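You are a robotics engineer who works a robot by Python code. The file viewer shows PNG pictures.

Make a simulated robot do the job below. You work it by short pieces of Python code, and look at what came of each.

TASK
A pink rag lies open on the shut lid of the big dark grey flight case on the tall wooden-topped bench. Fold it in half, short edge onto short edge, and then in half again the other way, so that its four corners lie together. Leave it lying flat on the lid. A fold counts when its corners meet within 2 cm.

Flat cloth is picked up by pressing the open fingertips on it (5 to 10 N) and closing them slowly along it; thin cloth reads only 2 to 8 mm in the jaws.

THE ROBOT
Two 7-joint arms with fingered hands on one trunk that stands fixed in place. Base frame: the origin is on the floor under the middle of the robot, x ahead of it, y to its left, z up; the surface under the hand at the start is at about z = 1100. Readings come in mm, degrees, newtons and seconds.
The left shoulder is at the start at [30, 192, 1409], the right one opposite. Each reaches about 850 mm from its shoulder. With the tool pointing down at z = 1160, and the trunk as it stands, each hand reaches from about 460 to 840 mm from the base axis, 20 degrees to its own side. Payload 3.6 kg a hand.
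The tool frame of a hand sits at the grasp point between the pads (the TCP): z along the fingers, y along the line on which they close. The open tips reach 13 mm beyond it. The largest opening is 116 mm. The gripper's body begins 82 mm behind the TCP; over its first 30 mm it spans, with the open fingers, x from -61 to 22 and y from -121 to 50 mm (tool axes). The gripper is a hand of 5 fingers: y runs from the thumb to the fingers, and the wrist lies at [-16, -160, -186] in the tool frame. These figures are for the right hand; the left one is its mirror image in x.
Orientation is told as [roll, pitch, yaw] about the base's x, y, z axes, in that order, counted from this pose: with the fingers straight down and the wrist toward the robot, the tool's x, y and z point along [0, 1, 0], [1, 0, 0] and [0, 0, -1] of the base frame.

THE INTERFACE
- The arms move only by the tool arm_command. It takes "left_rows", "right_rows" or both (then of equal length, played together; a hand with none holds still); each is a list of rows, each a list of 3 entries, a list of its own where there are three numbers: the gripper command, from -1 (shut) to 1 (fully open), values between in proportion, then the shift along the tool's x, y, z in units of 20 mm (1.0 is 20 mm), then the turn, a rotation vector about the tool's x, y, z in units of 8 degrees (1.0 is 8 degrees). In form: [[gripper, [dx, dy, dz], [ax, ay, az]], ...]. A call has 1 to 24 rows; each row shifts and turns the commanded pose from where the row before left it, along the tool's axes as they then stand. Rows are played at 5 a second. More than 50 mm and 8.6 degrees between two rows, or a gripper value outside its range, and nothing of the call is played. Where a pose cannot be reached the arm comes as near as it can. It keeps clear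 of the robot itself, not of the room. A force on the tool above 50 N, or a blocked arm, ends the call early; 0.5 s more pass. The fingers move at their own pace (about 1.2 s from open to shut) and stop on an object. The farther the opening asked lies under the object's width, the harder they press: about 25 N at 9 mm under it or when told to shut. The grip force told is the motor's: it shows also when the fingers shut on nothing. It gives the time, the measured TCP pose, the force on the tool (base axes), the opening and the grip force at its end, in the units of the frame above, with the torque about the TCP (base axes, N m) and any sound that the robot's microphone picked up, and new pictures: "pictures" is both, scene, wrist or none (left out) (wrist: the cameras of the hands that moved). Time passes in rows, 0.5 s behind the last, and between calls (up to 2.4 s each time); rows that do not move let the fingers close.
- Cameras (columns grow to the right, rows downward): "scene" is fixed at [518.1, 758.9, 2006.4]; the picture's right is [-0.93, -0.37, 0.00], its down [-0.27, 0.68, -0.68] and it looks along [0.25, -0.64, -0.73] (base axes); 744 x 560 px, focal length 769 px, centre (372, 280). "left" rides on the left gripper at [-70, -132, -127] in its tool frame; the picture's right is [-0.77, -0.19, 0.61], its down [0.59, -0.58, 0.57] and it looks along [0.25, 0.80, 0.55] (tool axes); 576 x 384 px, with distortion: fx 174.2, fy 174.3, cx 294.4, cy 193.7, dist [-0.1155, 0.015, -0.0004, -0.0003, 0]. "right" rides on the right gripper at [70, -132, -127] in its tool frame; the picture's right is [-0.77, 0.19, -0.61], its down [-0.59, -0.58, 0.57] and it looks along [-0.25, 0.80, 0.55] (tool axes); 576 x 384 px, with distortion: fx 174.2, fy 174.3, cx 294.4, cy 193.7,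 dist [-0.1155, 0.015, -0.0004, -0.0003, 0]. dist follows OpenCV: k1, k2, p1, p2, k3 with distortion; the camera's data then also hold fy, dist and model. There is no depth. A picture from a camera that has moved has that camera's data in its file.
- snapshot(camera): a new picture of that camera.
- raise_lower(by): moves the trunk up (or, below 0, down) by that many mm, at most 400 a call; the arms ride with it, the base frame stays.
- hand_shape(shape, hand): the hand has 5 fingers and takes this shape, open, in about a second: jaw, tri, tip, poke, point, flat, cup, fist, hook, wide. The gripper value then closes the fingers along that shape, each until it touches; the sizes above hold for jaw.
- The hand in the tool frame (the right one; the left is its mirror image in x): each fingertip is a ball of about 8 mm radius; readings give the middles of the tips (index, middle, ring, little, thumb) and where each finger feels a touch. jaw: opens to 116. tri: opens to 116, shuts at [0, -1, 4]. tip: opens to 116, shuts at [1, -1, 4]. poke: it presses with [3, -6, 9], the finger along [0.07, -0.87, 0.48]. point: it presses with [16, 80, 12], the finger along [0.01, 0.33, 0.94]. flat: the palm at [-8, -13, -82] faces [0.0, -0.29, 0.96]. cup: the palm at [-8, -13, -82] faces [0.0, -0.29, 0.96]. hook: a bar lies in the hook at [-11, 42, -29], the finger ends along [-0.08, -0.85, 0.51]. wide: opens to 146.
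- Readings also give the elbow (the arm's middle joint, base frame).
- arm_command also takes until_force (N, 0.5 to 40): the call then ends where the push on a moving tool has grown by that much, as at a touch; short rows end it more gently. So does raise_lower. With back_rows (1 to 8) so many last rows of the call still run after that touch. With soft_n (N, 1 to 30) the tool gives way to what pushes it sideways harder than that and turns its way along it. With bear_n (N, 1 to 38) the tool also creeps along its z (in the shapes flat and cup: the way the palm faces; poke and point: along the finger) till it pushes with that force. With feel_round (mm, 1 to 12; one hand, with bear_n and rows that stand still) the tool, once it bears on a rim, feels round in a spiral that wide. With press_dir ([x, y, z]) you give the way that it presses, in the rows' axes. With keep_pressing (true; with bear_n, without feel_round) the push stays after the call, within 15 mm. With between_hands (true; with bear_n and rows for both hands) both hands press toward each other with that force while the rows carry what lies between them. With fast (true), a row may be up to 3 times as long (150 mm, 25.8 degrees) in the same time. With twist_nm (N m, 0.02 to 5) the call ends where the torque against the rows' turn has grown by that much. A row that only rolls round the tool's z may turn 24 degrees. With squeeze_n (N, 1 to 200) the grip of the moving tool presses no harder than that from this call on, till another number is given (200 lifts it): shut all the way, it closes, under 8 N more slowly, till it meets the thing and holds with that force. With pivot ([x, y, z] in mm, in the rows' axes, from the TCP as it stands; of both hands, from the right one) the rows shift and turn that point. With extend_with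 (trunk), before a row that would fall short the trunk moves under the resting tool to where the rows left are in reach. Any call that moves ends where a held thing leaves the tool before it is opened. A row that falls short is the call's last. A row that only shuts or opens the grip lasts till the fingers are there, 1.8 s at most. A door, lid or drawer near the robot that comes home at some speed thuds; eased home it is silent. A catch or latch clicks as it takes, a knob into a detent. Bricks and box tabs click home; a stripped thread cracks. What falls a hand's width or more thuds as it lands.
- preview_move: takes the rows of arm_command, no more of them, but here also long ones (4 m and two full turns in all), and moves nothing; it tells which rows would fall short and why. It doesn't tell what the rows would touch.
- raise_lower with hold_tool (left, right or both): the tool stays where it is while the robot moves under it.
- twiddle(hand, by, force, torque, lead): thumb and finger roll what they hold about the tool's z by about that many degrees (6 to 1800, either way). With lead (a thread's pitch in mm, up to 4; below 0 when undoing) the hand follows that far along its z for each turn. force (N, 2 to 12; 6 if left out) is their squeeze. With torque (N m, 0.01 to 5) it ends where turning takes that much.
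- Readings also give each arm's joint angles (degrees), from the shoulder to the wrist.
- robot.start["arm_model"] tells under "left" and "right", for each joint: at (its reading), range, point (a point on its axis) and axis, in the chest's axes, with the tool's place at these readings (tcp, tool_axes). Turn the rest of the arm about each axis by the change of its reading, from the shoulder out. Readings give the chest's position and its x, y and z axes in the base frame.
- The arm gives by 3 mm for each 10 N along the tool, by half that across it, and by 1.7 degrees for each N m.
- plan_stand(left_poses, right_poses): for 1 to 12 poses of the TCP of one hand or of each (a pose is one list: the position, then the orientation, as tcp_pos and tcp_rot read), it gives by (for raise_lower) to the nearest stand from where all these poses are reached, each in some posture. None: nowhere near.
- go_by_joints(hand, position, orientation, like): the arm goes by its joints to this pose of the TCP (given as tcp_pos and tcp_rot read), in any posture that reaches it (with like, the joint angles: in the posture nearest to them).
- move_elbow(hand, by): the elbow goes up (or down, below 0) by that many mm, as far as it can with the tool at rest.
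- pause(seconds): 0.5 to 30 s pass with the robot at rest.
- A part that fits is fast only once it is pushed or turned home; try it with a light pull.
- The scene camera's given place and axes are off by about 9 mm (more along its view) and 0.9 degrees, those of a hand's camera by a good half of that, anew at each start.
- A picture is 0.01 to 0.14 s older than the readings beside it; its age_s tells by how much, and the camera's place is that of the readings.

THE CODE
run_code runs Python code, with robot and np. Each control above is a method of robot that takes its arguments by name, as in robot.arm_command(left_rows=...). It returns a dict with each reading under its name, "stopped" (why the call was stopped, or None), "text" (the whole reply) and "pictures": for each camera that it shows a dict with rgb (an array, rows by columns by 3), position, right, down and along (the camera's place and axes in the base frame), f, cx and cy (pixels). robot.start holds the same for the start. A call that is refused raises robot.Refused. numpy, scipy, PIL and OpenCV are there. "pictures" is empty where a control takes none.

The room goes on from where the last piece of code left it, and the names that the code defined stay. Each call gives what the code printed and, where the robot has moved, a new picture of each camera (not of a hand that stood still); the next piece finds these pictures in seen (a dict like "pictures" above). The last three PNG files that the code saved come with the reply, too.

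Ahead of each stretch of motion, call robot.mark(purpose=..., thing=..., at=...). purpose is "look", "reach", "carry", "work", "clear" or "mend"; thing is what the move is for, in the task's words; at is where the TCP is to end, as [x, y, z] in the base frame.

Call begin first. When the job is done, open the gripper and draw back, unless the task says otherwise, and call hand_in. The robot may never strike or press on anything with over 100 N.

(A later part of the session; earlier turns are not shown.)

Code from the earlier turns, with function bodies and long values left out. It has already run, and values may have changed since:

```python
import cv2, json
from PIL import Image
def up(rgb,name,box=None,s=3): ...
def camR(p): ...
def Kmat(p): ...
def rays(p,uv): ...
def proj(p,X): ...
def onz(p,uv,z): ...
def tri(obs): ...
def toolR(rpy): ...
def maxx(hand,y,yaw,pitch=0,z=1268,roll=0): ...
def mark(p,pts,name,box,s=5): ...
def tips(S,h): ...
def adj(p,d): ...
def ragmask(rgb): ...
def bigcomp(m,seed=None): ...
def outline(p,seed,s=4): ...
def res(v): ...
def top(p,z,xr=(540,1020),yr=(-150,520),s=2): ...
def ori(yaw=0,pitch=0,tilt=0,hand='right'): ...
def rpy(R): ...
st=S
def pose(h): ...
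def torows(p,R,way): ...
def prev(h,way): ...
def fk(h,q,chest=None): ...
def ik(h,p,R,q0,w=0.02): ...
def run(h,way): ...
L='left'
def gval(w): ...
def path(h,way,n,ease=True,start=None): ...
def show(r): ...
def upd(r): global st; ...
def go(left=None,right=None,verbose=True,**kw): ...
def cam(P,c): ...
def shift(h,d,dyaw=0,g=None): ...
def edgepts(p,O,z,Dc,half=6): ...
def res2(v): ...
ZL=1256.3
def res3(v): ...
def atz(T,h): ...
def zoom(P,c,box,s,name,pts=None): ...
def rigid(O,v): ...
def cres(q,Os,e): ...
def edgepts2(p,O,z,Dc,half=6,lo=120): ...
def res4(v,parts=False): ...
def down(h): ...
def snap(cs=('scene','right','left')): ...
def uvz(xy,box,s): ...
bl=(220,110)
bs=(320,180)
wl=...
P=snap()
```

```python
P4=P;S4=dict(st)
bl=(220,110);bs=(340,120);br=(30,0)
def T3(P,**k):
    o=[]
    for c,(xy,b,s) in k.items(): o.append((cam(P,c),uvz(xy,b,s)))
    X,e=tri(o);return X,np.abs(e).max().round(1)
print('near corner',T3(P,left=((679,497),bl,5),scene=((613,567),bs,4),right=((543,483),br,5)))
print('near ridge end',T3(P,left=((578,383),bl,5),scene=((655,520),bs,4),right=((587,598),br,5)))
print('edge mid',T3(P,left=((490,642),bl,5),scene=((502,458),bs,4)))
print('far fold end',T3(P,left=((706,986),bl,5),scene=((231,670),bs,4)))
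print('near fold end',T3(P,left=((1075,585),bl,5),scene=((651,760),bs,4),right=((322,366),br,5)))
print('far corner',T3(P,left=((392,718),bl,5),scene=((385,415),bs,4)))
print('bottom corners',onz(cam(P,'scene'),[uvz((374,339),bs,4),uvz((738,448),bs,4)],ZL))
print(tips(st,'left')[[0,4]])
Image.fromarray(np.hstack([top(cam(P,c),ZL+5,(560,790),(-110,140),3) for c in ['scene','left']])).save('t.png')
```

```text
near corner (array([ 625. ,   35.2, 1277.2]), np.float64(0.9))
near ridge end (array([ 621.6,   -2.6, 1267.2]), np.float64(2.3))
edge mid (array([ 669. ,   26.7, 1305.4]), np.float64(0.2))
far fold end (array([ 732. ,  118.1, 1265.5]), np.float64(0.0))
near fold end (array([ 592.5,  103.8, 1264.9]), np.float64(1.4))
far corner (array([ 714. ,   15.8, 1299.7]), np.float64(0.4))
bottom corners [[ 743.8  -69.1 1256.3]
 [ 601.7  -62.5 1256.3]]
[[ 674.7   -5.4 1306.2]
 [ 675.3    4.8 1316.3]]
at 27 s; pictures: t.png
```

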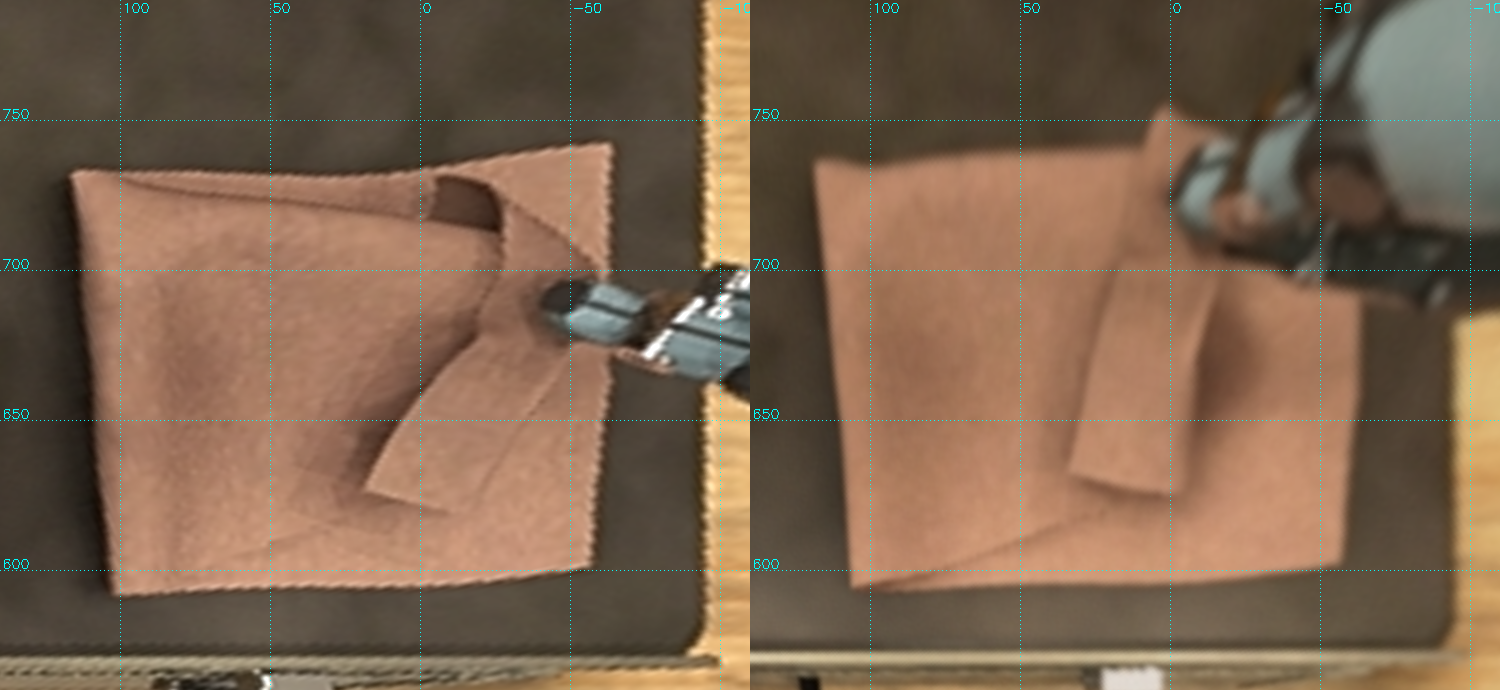

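```python
RQ=ori(-90,-35,28,L)
wl=path('left',[(-1,[670,-24,1299],RQ),(-1,[668,-38,1280],RQ)],7)
r=go(wl,verbose=False)
def look(bl=(220,110,420,330),br=(30,0,260,180),bs=(340,120,580,370)):
    P=snap()
    zoom(P,'left',bl,5,'a.png');zoom(P,'right',br,5,'b.png');zoom(P,'scene',bs,4,'c.png');return P
P=look()
```

```text
stopped None; time_s 29.0; left_tcp_pos [667.3, -37.6, 1281.7]; left_tcp_rot [28.0, 35.4, -90.0]; left_wrist_force [0.1, 0.3, 0.2]; left_gripper_width 0.1; left_grasp_force 11.0; right_tcp_pos [650.2, -247.7, 1333.5]; right_tcp_rot [0.2, 0.2, 21.6]; right_wrist_force [0.2, 0.1, -0.2]; right_gripper_width 58.5; right_grasp_force 0.1;
at 29 s; pictures: scene, left, a.png, b.png, c.png
```

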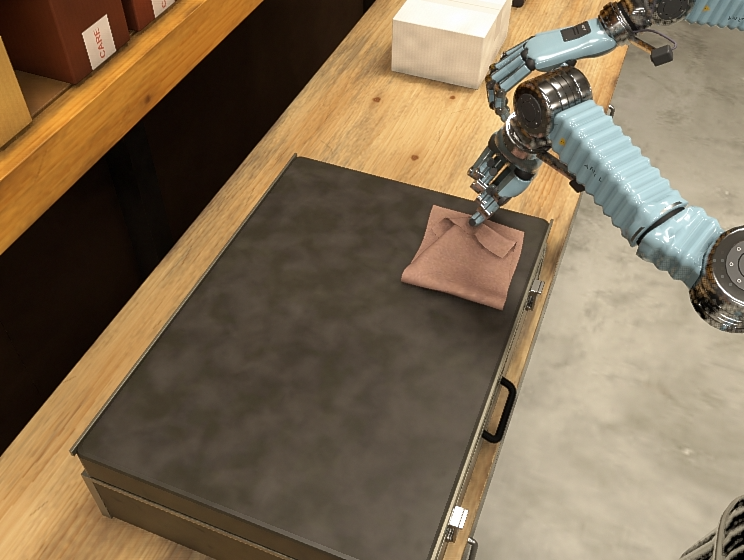

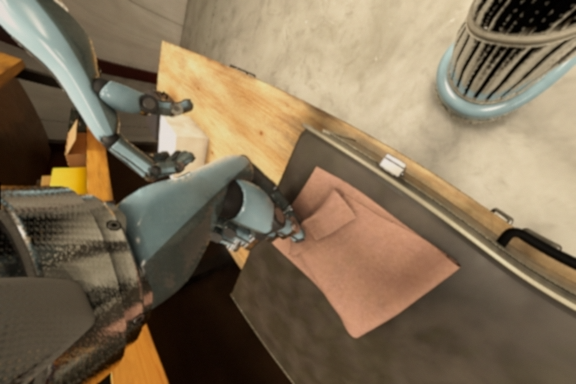

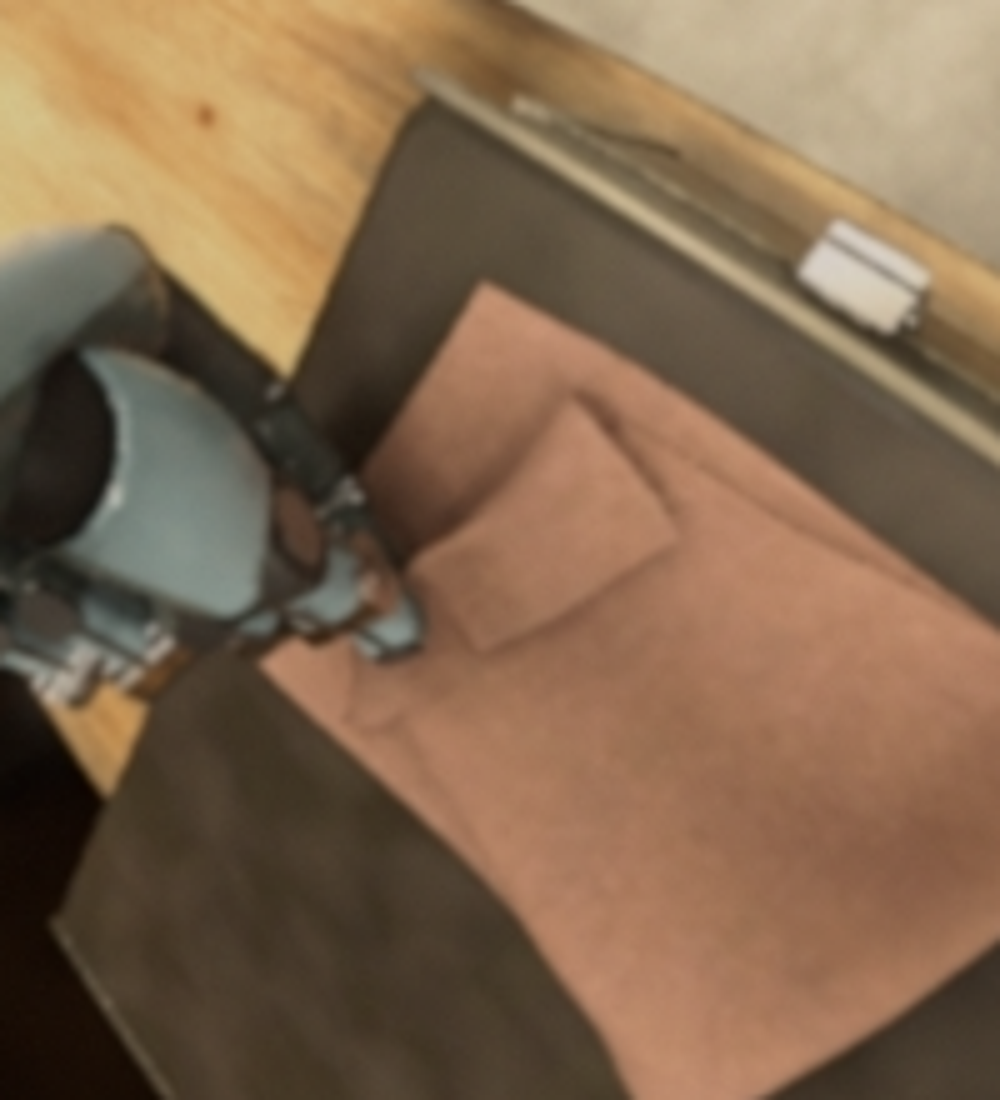

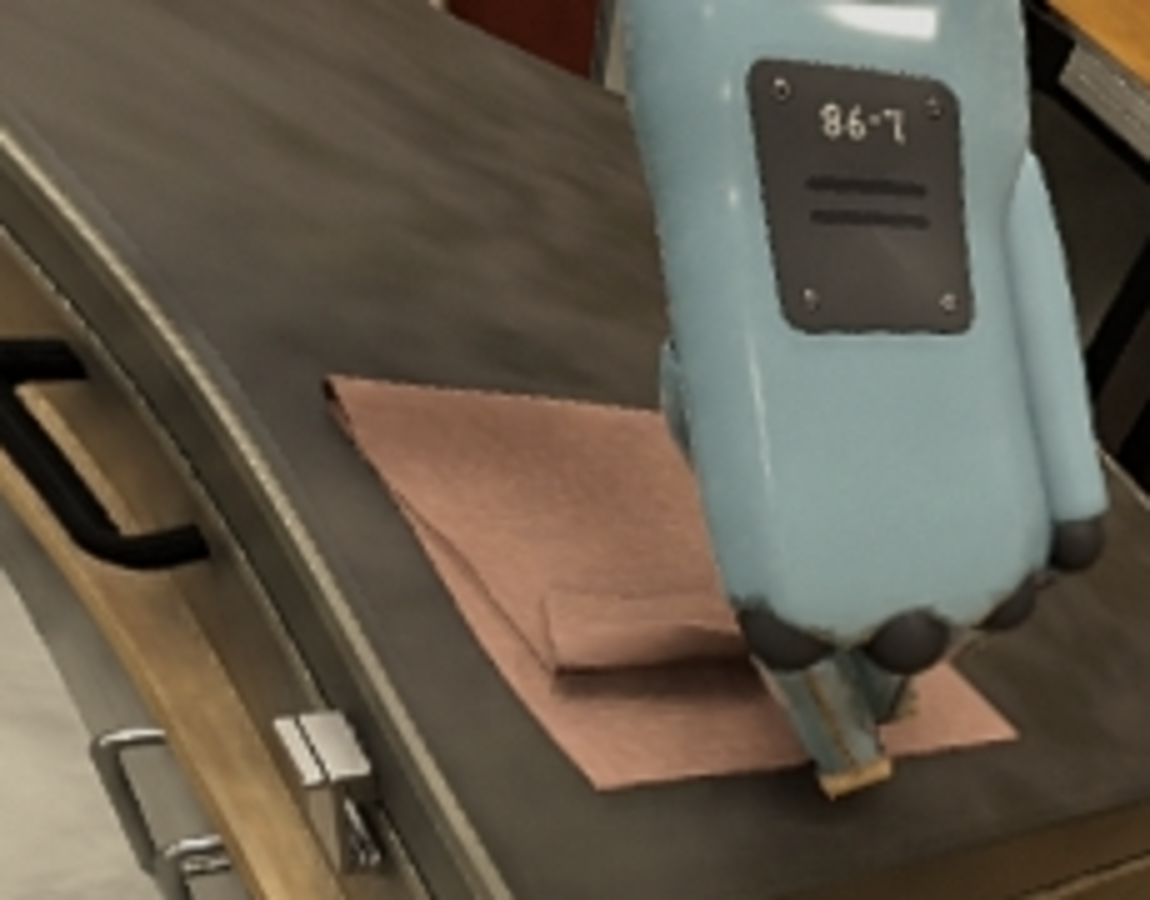

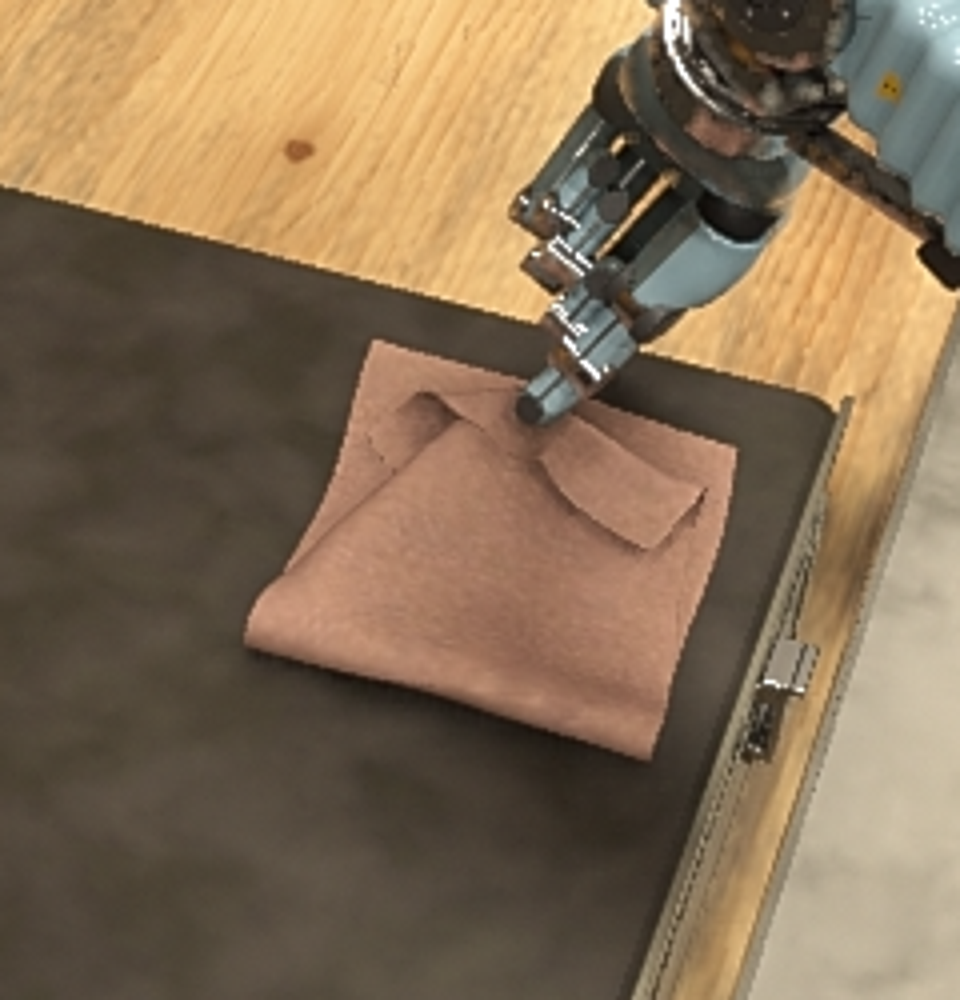

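```python
P5=P
bl=(220,110);bs=(340,120);br=(30,0)
print('near corner',T3(P,left=((680,541),bl,5),scene=((651,549),bs,4),right=((548,595),br,5)))
print('near ridge end',T3(P,left=((574,397),bl,5),scene=((703,488),bs,4),right=((556,668),br,5)))
print('edge mid',T3(P,left=((482,651),bl,5),scene=((541,459),bs,4)))
print('far fold end',T3(P,left=((680,1137),bl,5),scene=((245,637),bs,4)))
print('near fold end',T3(P,left=((1197,778),bl,5),scene=((651,757),bs,4),right=((328,380),br,5)))
print('far corner',T3(P,left=((392,725),bl,5),scene=((432,393),bs,4)))
print('far ridge end',T3(P,left=((345,718),bl,5),scene=((368,435),bs,4)))
Image.fromarray(np.hstack([top(cam(P,c),ZL+6,(560,790),(-110,140),3) for c in ['scene','left']])).save('t.png')
zoom(P,'scene',(395,195,535,320),9,'c.png')
```

```text
near corner (array([ 617.7,    6.4, 1261.5]), np.float64(2.0))
near ridge end (array([ 607. ,  -27. , 1264.8]), np.float64(1.1))
edge mid (array([ 662.7,   -9. , 1276.1]), np.float64(0.1))
far fold end (array([ 735.2,   98.2, 1263.3]), np.float64(1.6))
near fold end (array([ 592.6,   97.8, 1261.9]), np.float64(1.6))
far corner (array([ 705.1,  -20.1, 1276.5]), np.float64(4.3))
far ridge end (array([ 734.7,  -33.6, 1247.5]), np.float64(3.4))
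at 29 s; pictures: t.png, c.png
```

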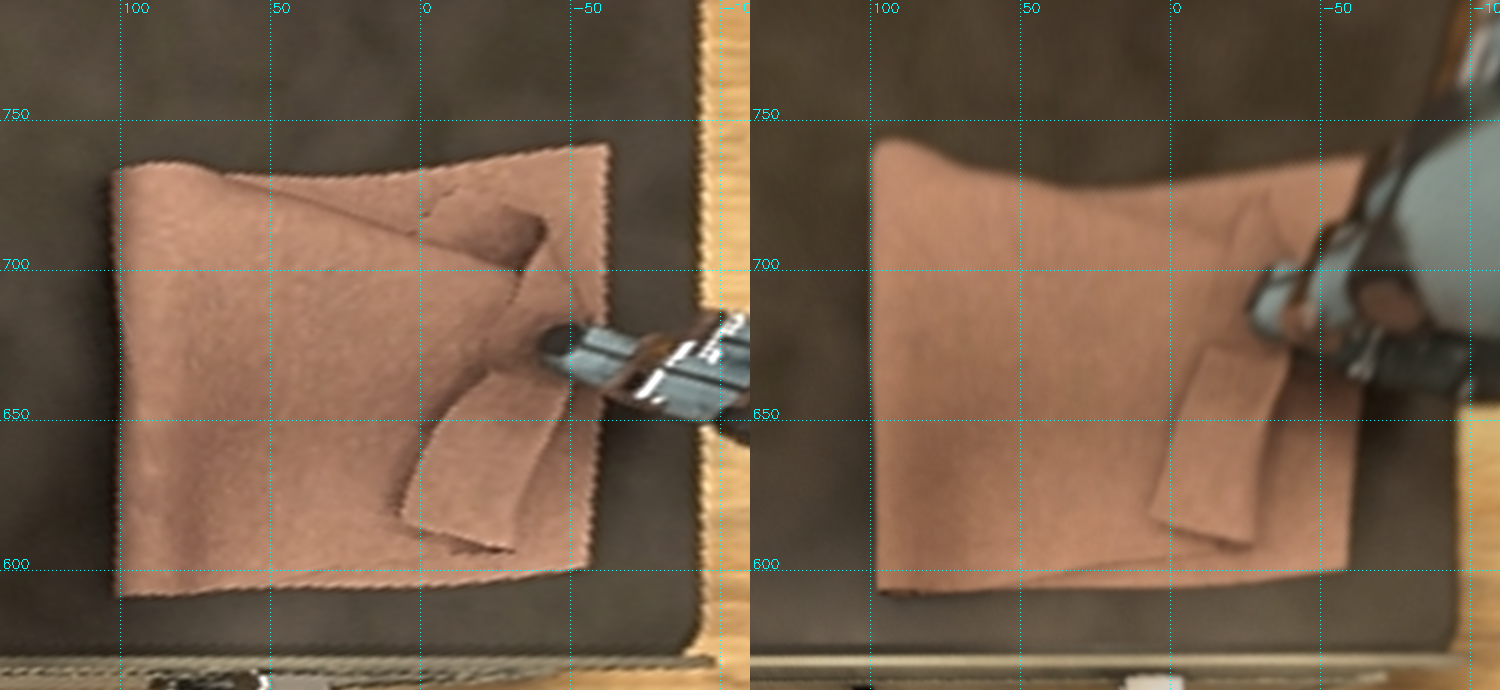

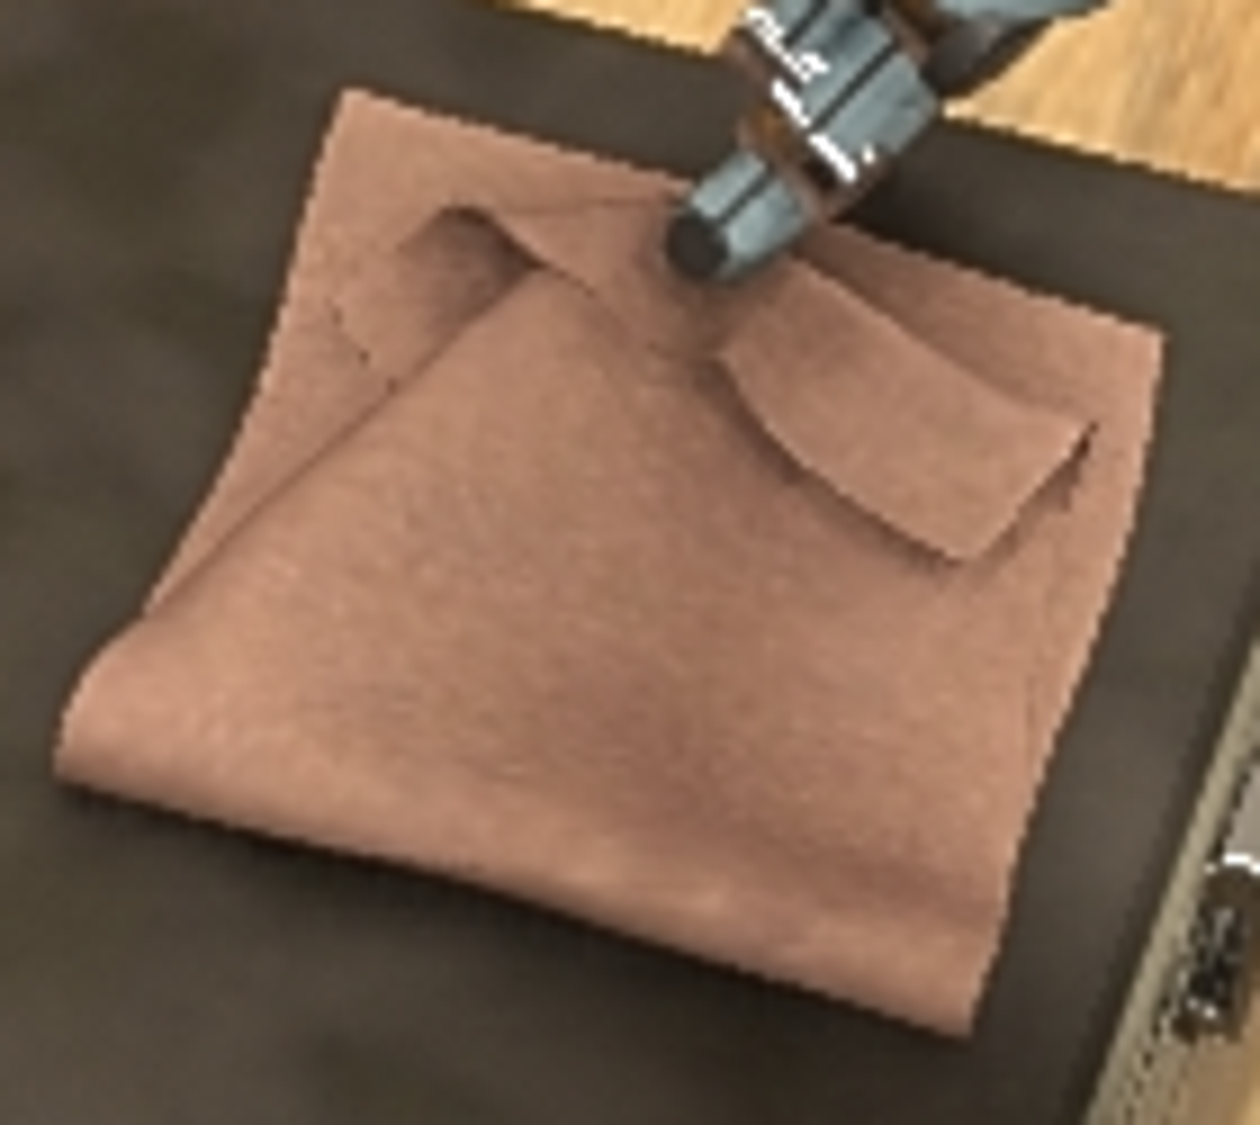

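```python
robot.mark(purpose='clear',thing='pink rag',at=[668,-24,1296])
p,R=pose('left')
w=[(gval(x),p+np.array([1,14,14])*(x+6)/51,RQ) for x in [6,14,24,35,45]]
r=go(w,verbose=False);print(tips(st,'left')[[0,4]])
P=look();zoom(P,'scene',(395,170,555,320),7,'c.png')
```

```text
stopped None; time_s 30.6; left_tcp_pos [667.3, -24.3, 1297.1]; left_tcp_rot [27.6, 34.6, -90.2]; left_wrist_force [0.4, -0.3, -0.5]; left_gripper_width 34.2; left_grasp_force 0.0; right_tcp_pos [650.1, -247.8, 1333.4]; right_tcp_rot [0.2, 0.2, 21.6]; right_wrist_force [0.5, 0.9, -0.3]; right_gripper_width 58.5; right_grasp_force 0.0; 
[[ 669.4  -46.  1276.6]
 [ 670.4    4.5 1311.6]]
at 31 s; pictures: scene, left, a.png, b.png, c.png
```

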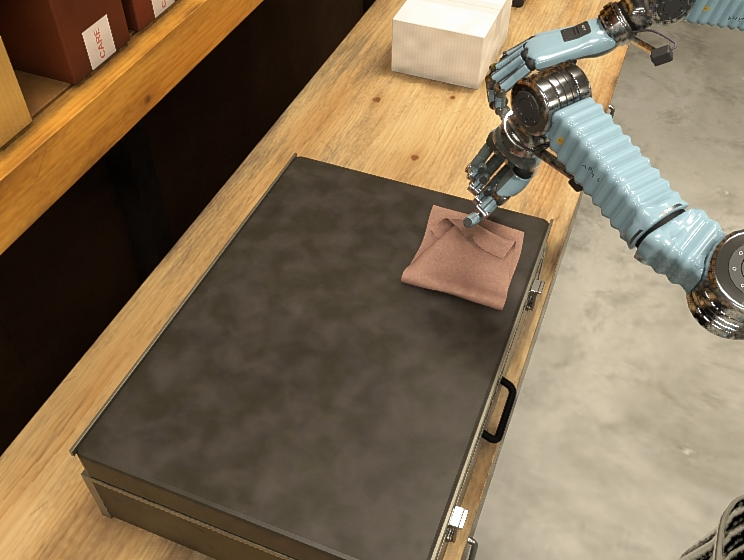

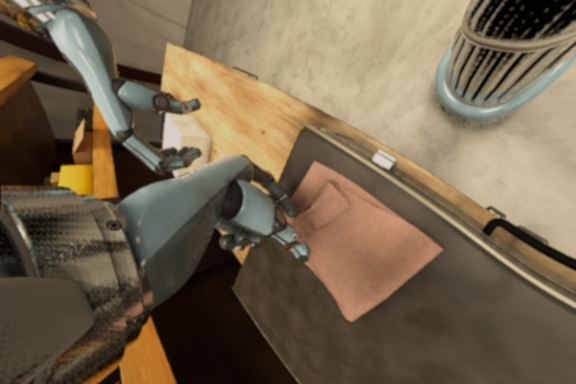

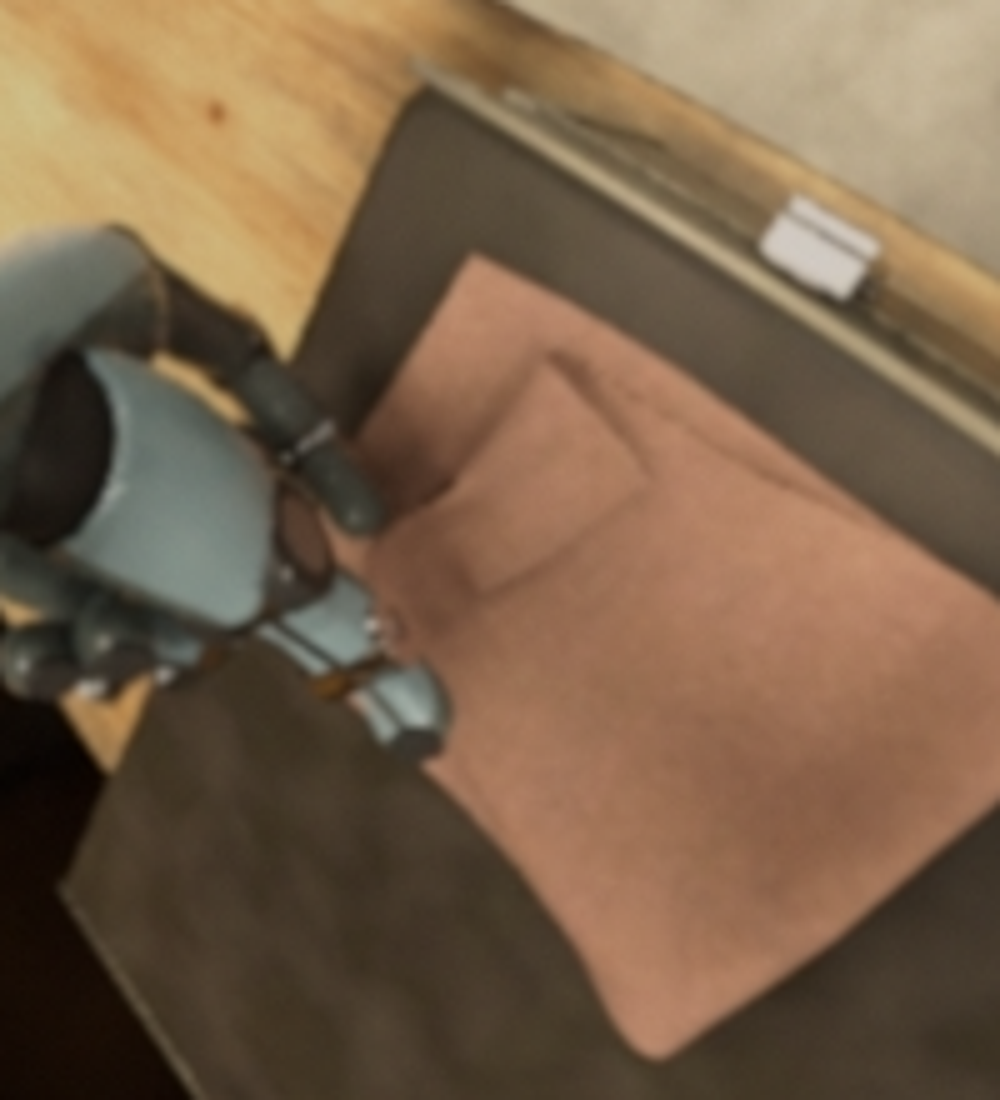

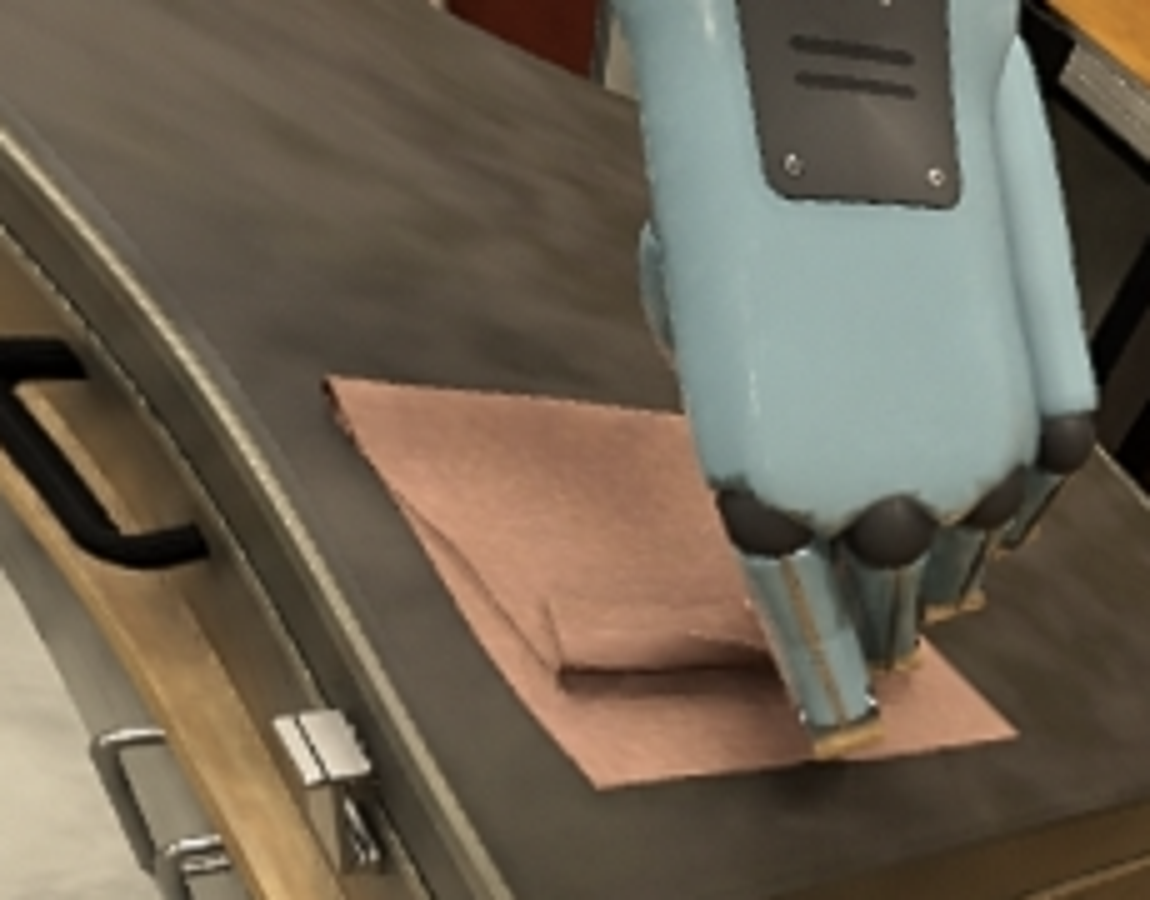

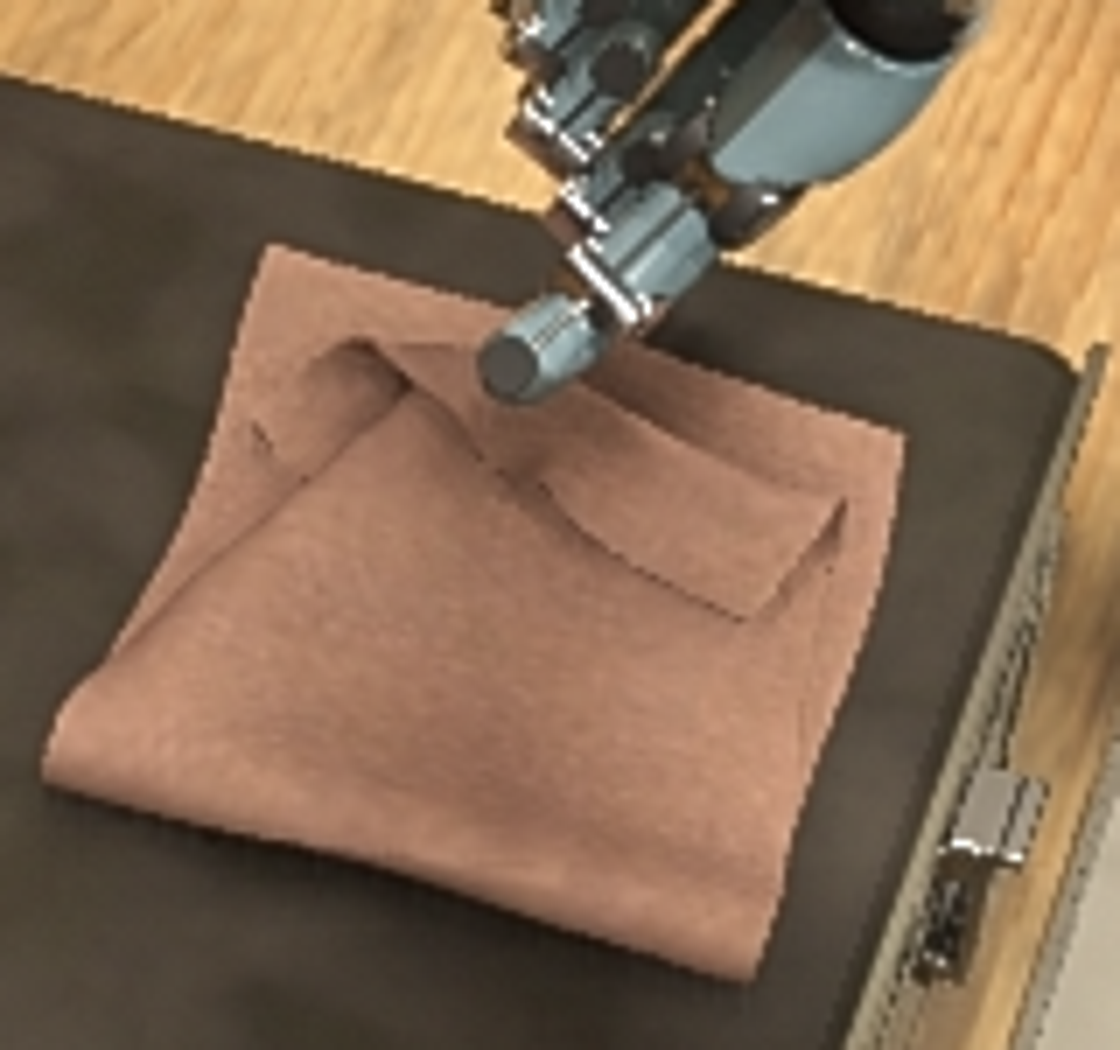

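```python
robot.mark(purpose='mend',thing='turned-back far corner of the pink rag',at=[700,-35,1325])
wl=path('left',[(gval(45),[668,-34,1302],RQ),(gval(40),[695,-40,1328],ori(-78,-28,28,L))],7)
print(prev('left',wl).split('\n')[0])
r=go(wl,verbose=False);print(tips(st,'left')[[0,4]])
P=look(br=(100,30,280,190));zoom(P,'scene',(395,170,555,320),7,'c.png')
```

```text
left hand would fall short: row 6, 7 (row 6: the arm is stretched; short by 4.0 mm and 1.0 degrees; the last pose is in reach with the trunk moved by 50.0 mm; with extend_with the robot looks for a place from which the rows are in reach)
stopped None; time_s 33.0; left_tcp_pos [686.7, -40.0, 1324.1]; left_tcp_rot [28.4, 29.6, -80.1]; left_wrist_force [-0.2, 0.5, -0.1]; left_gripper_width 41.0; left_grasp_force 0.0; right_tcp_pos [650.2, -247.5, 1333.5]; right_tcp_rot [0.2, 0.2, 21.6]; right_wrist_force [0.8, -0.3, -0.2]; right_gripper_width 58.5; right_grasp_force 0.0; 
[[ 693.2  -61.2 1306.4]
 [ 683.2  -12.5 1333.5]]
at 33 s; pictures: scene, left, a.png, b.png, c.png
```

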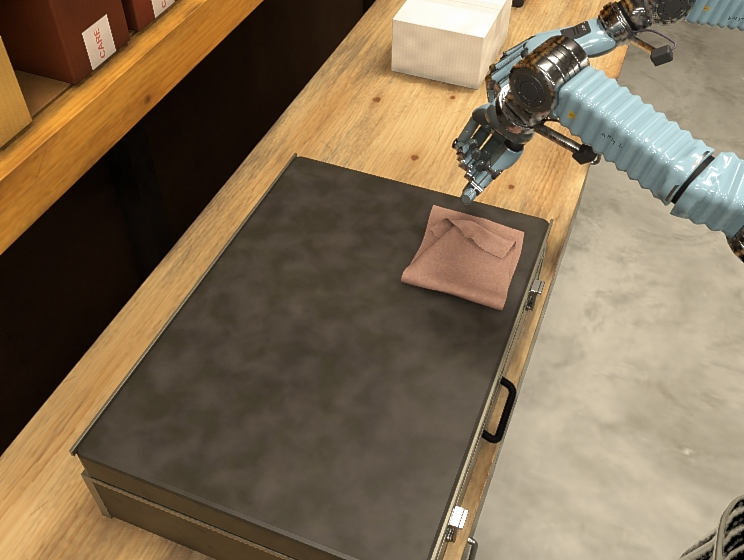

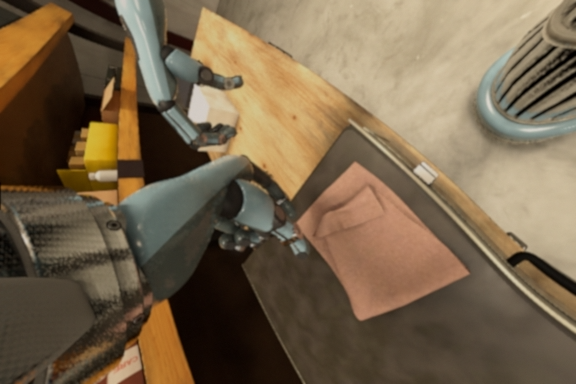

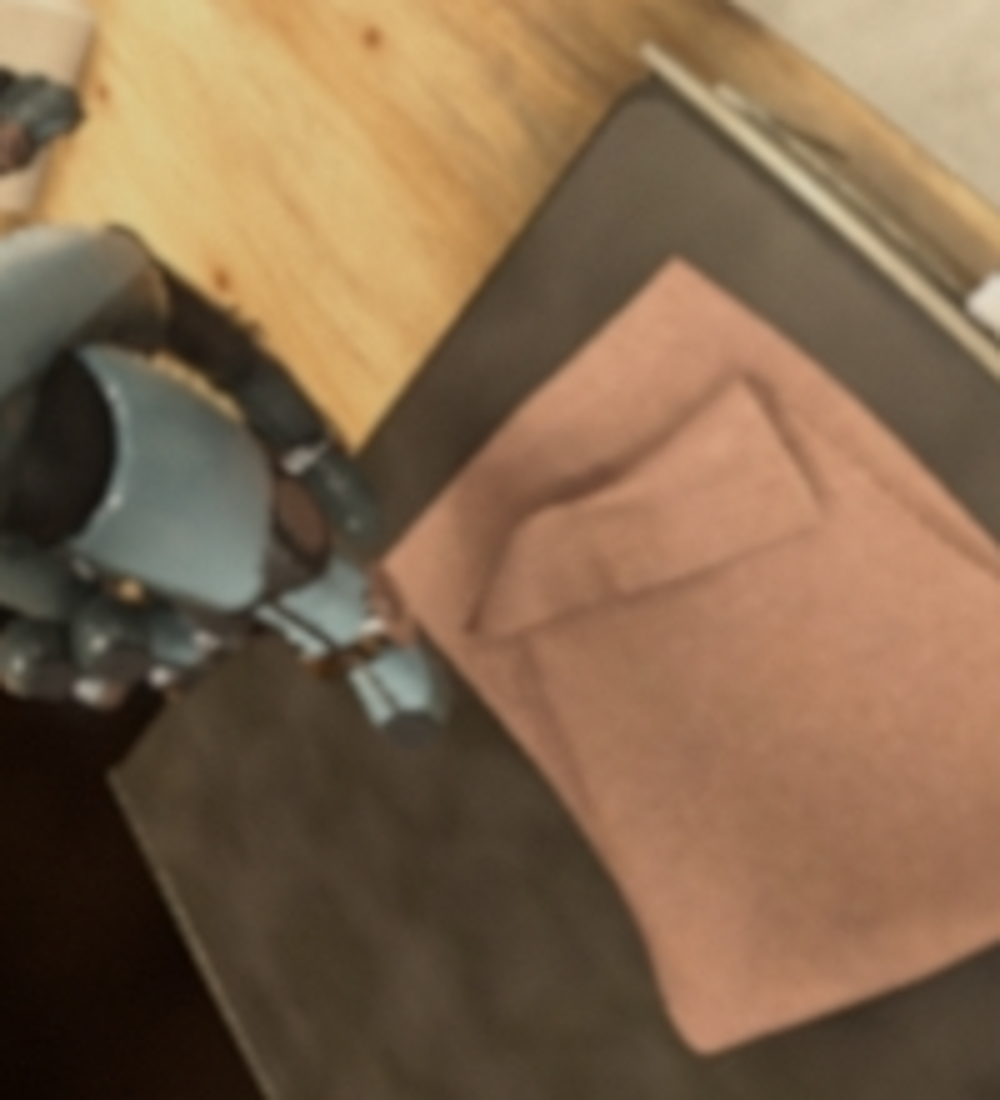

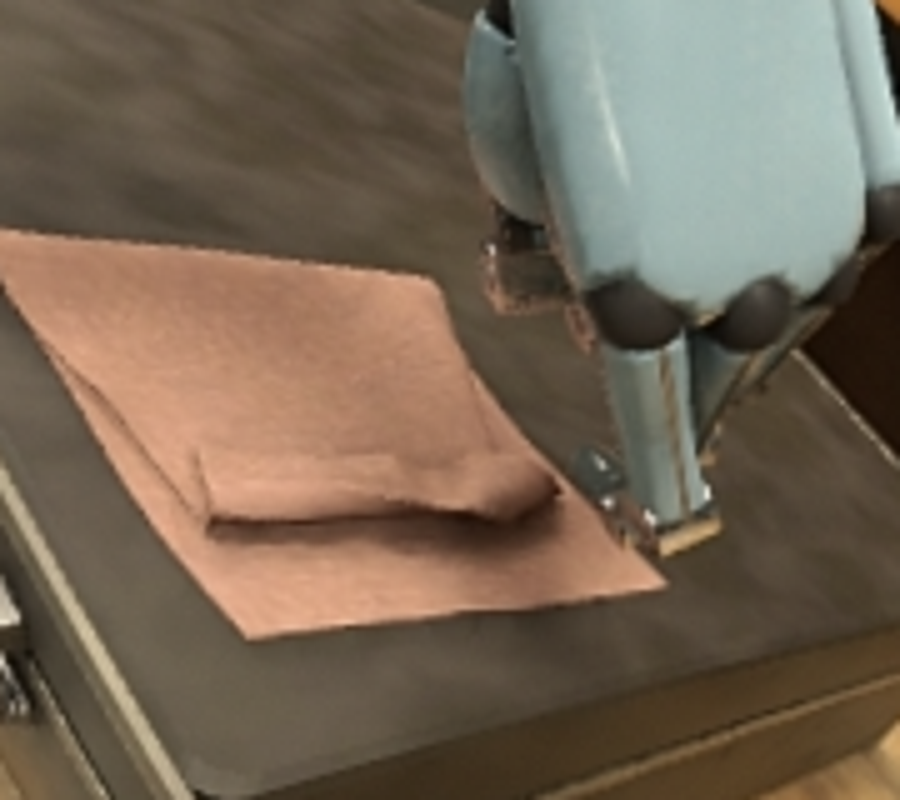

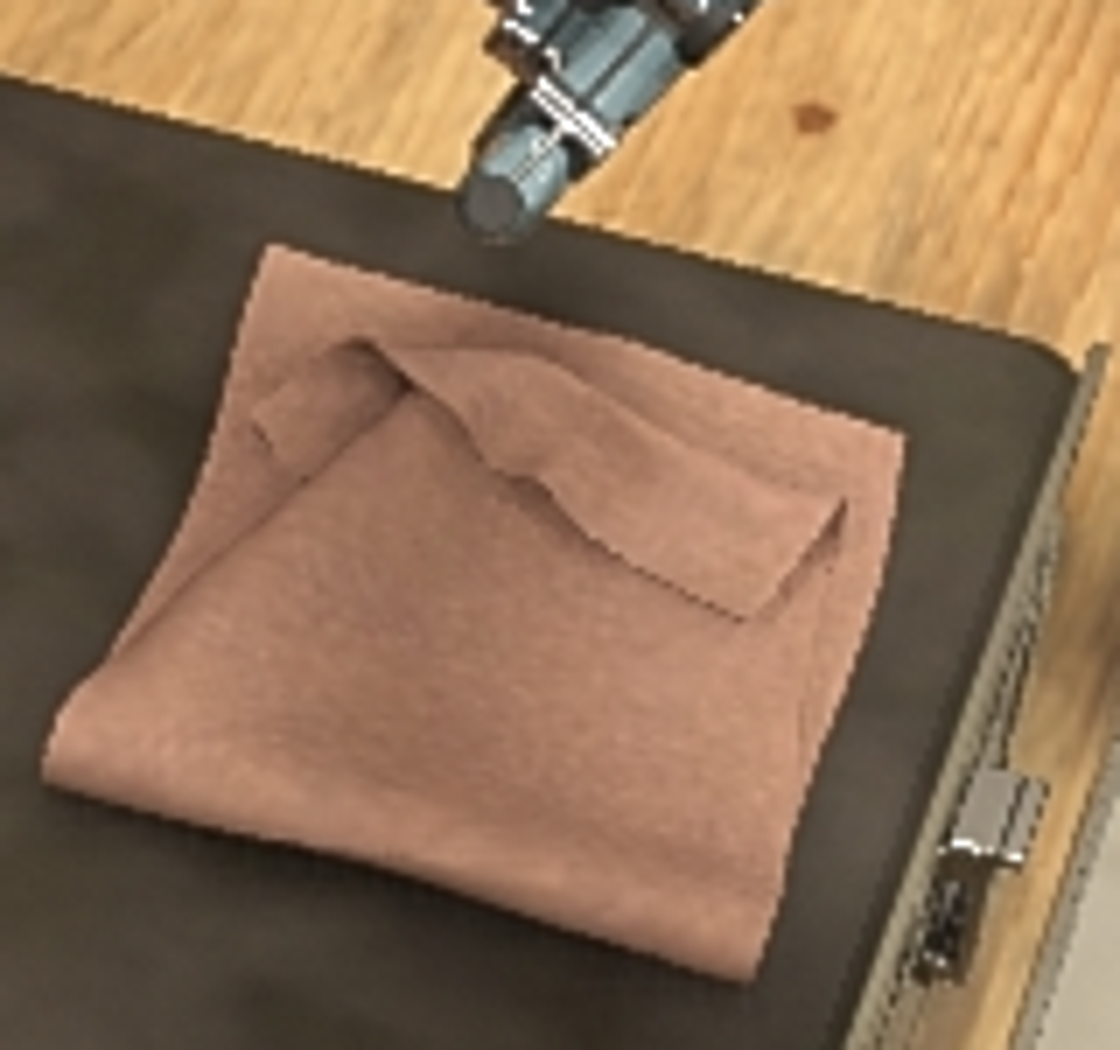

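```python
def snapavg(n=6,cs=('scene','right','left')):
    out={}
    for c in cs:
        ps=[robot.snapshot(camera=c)['pictures'][c] for _ in range(n)]
        q=dict(ps[-1]);q['f32']=np.mean([p['rgb'].astype(np.float32) for p in ps],0);q['rgb']=q['f32'].round().astype(np.uint8);out[c]=q
    return out
def enh(P,c,box,s,name,lo=95,hi=225,pts=None,grid=False):
    f=P[c].get('f32',P[c]['rgb'].astype(np.float32))[box[1]:box[3],box[0]:box[2]]
    f=cv2.resize(f,None,fx=s,fy=s,interpolation=cv2.INTER_CUBIC)
    g=f[...,0]; g=g+1.0*(g-cv2.GaussianBlur(g,(0,0),s*2.0))
    im=np.clip((g-lo)/(hi-lo)*255,0,255).astype(np.uint8);im=np.dstack([im]*3).copy()
    if pts is not None:
        for i,(u,v) in enumerate(proj(cam(P,c),np.array(pts,float))):
            x,y=int((u+.5-box[0])*s),int((v+.5-box[1])*s);cv2.circle(im,(x,y),3,(255,0,0),-1);cv2.putText(im,str(i),(x+4,y-4),0,.5,(255,0,0))
    Image.fromarray(im).save(name)
P6=P=snapavg()
enh(P,'scene',(395,195,535,320),8,'c.png');enh(P,'left',(285,150,425,290),8,'a.png');enh(P,'right',(120,80,250,170),9,'b.png')
```

```text
at 33 s; pictures: c.png, a.png, b.png
```

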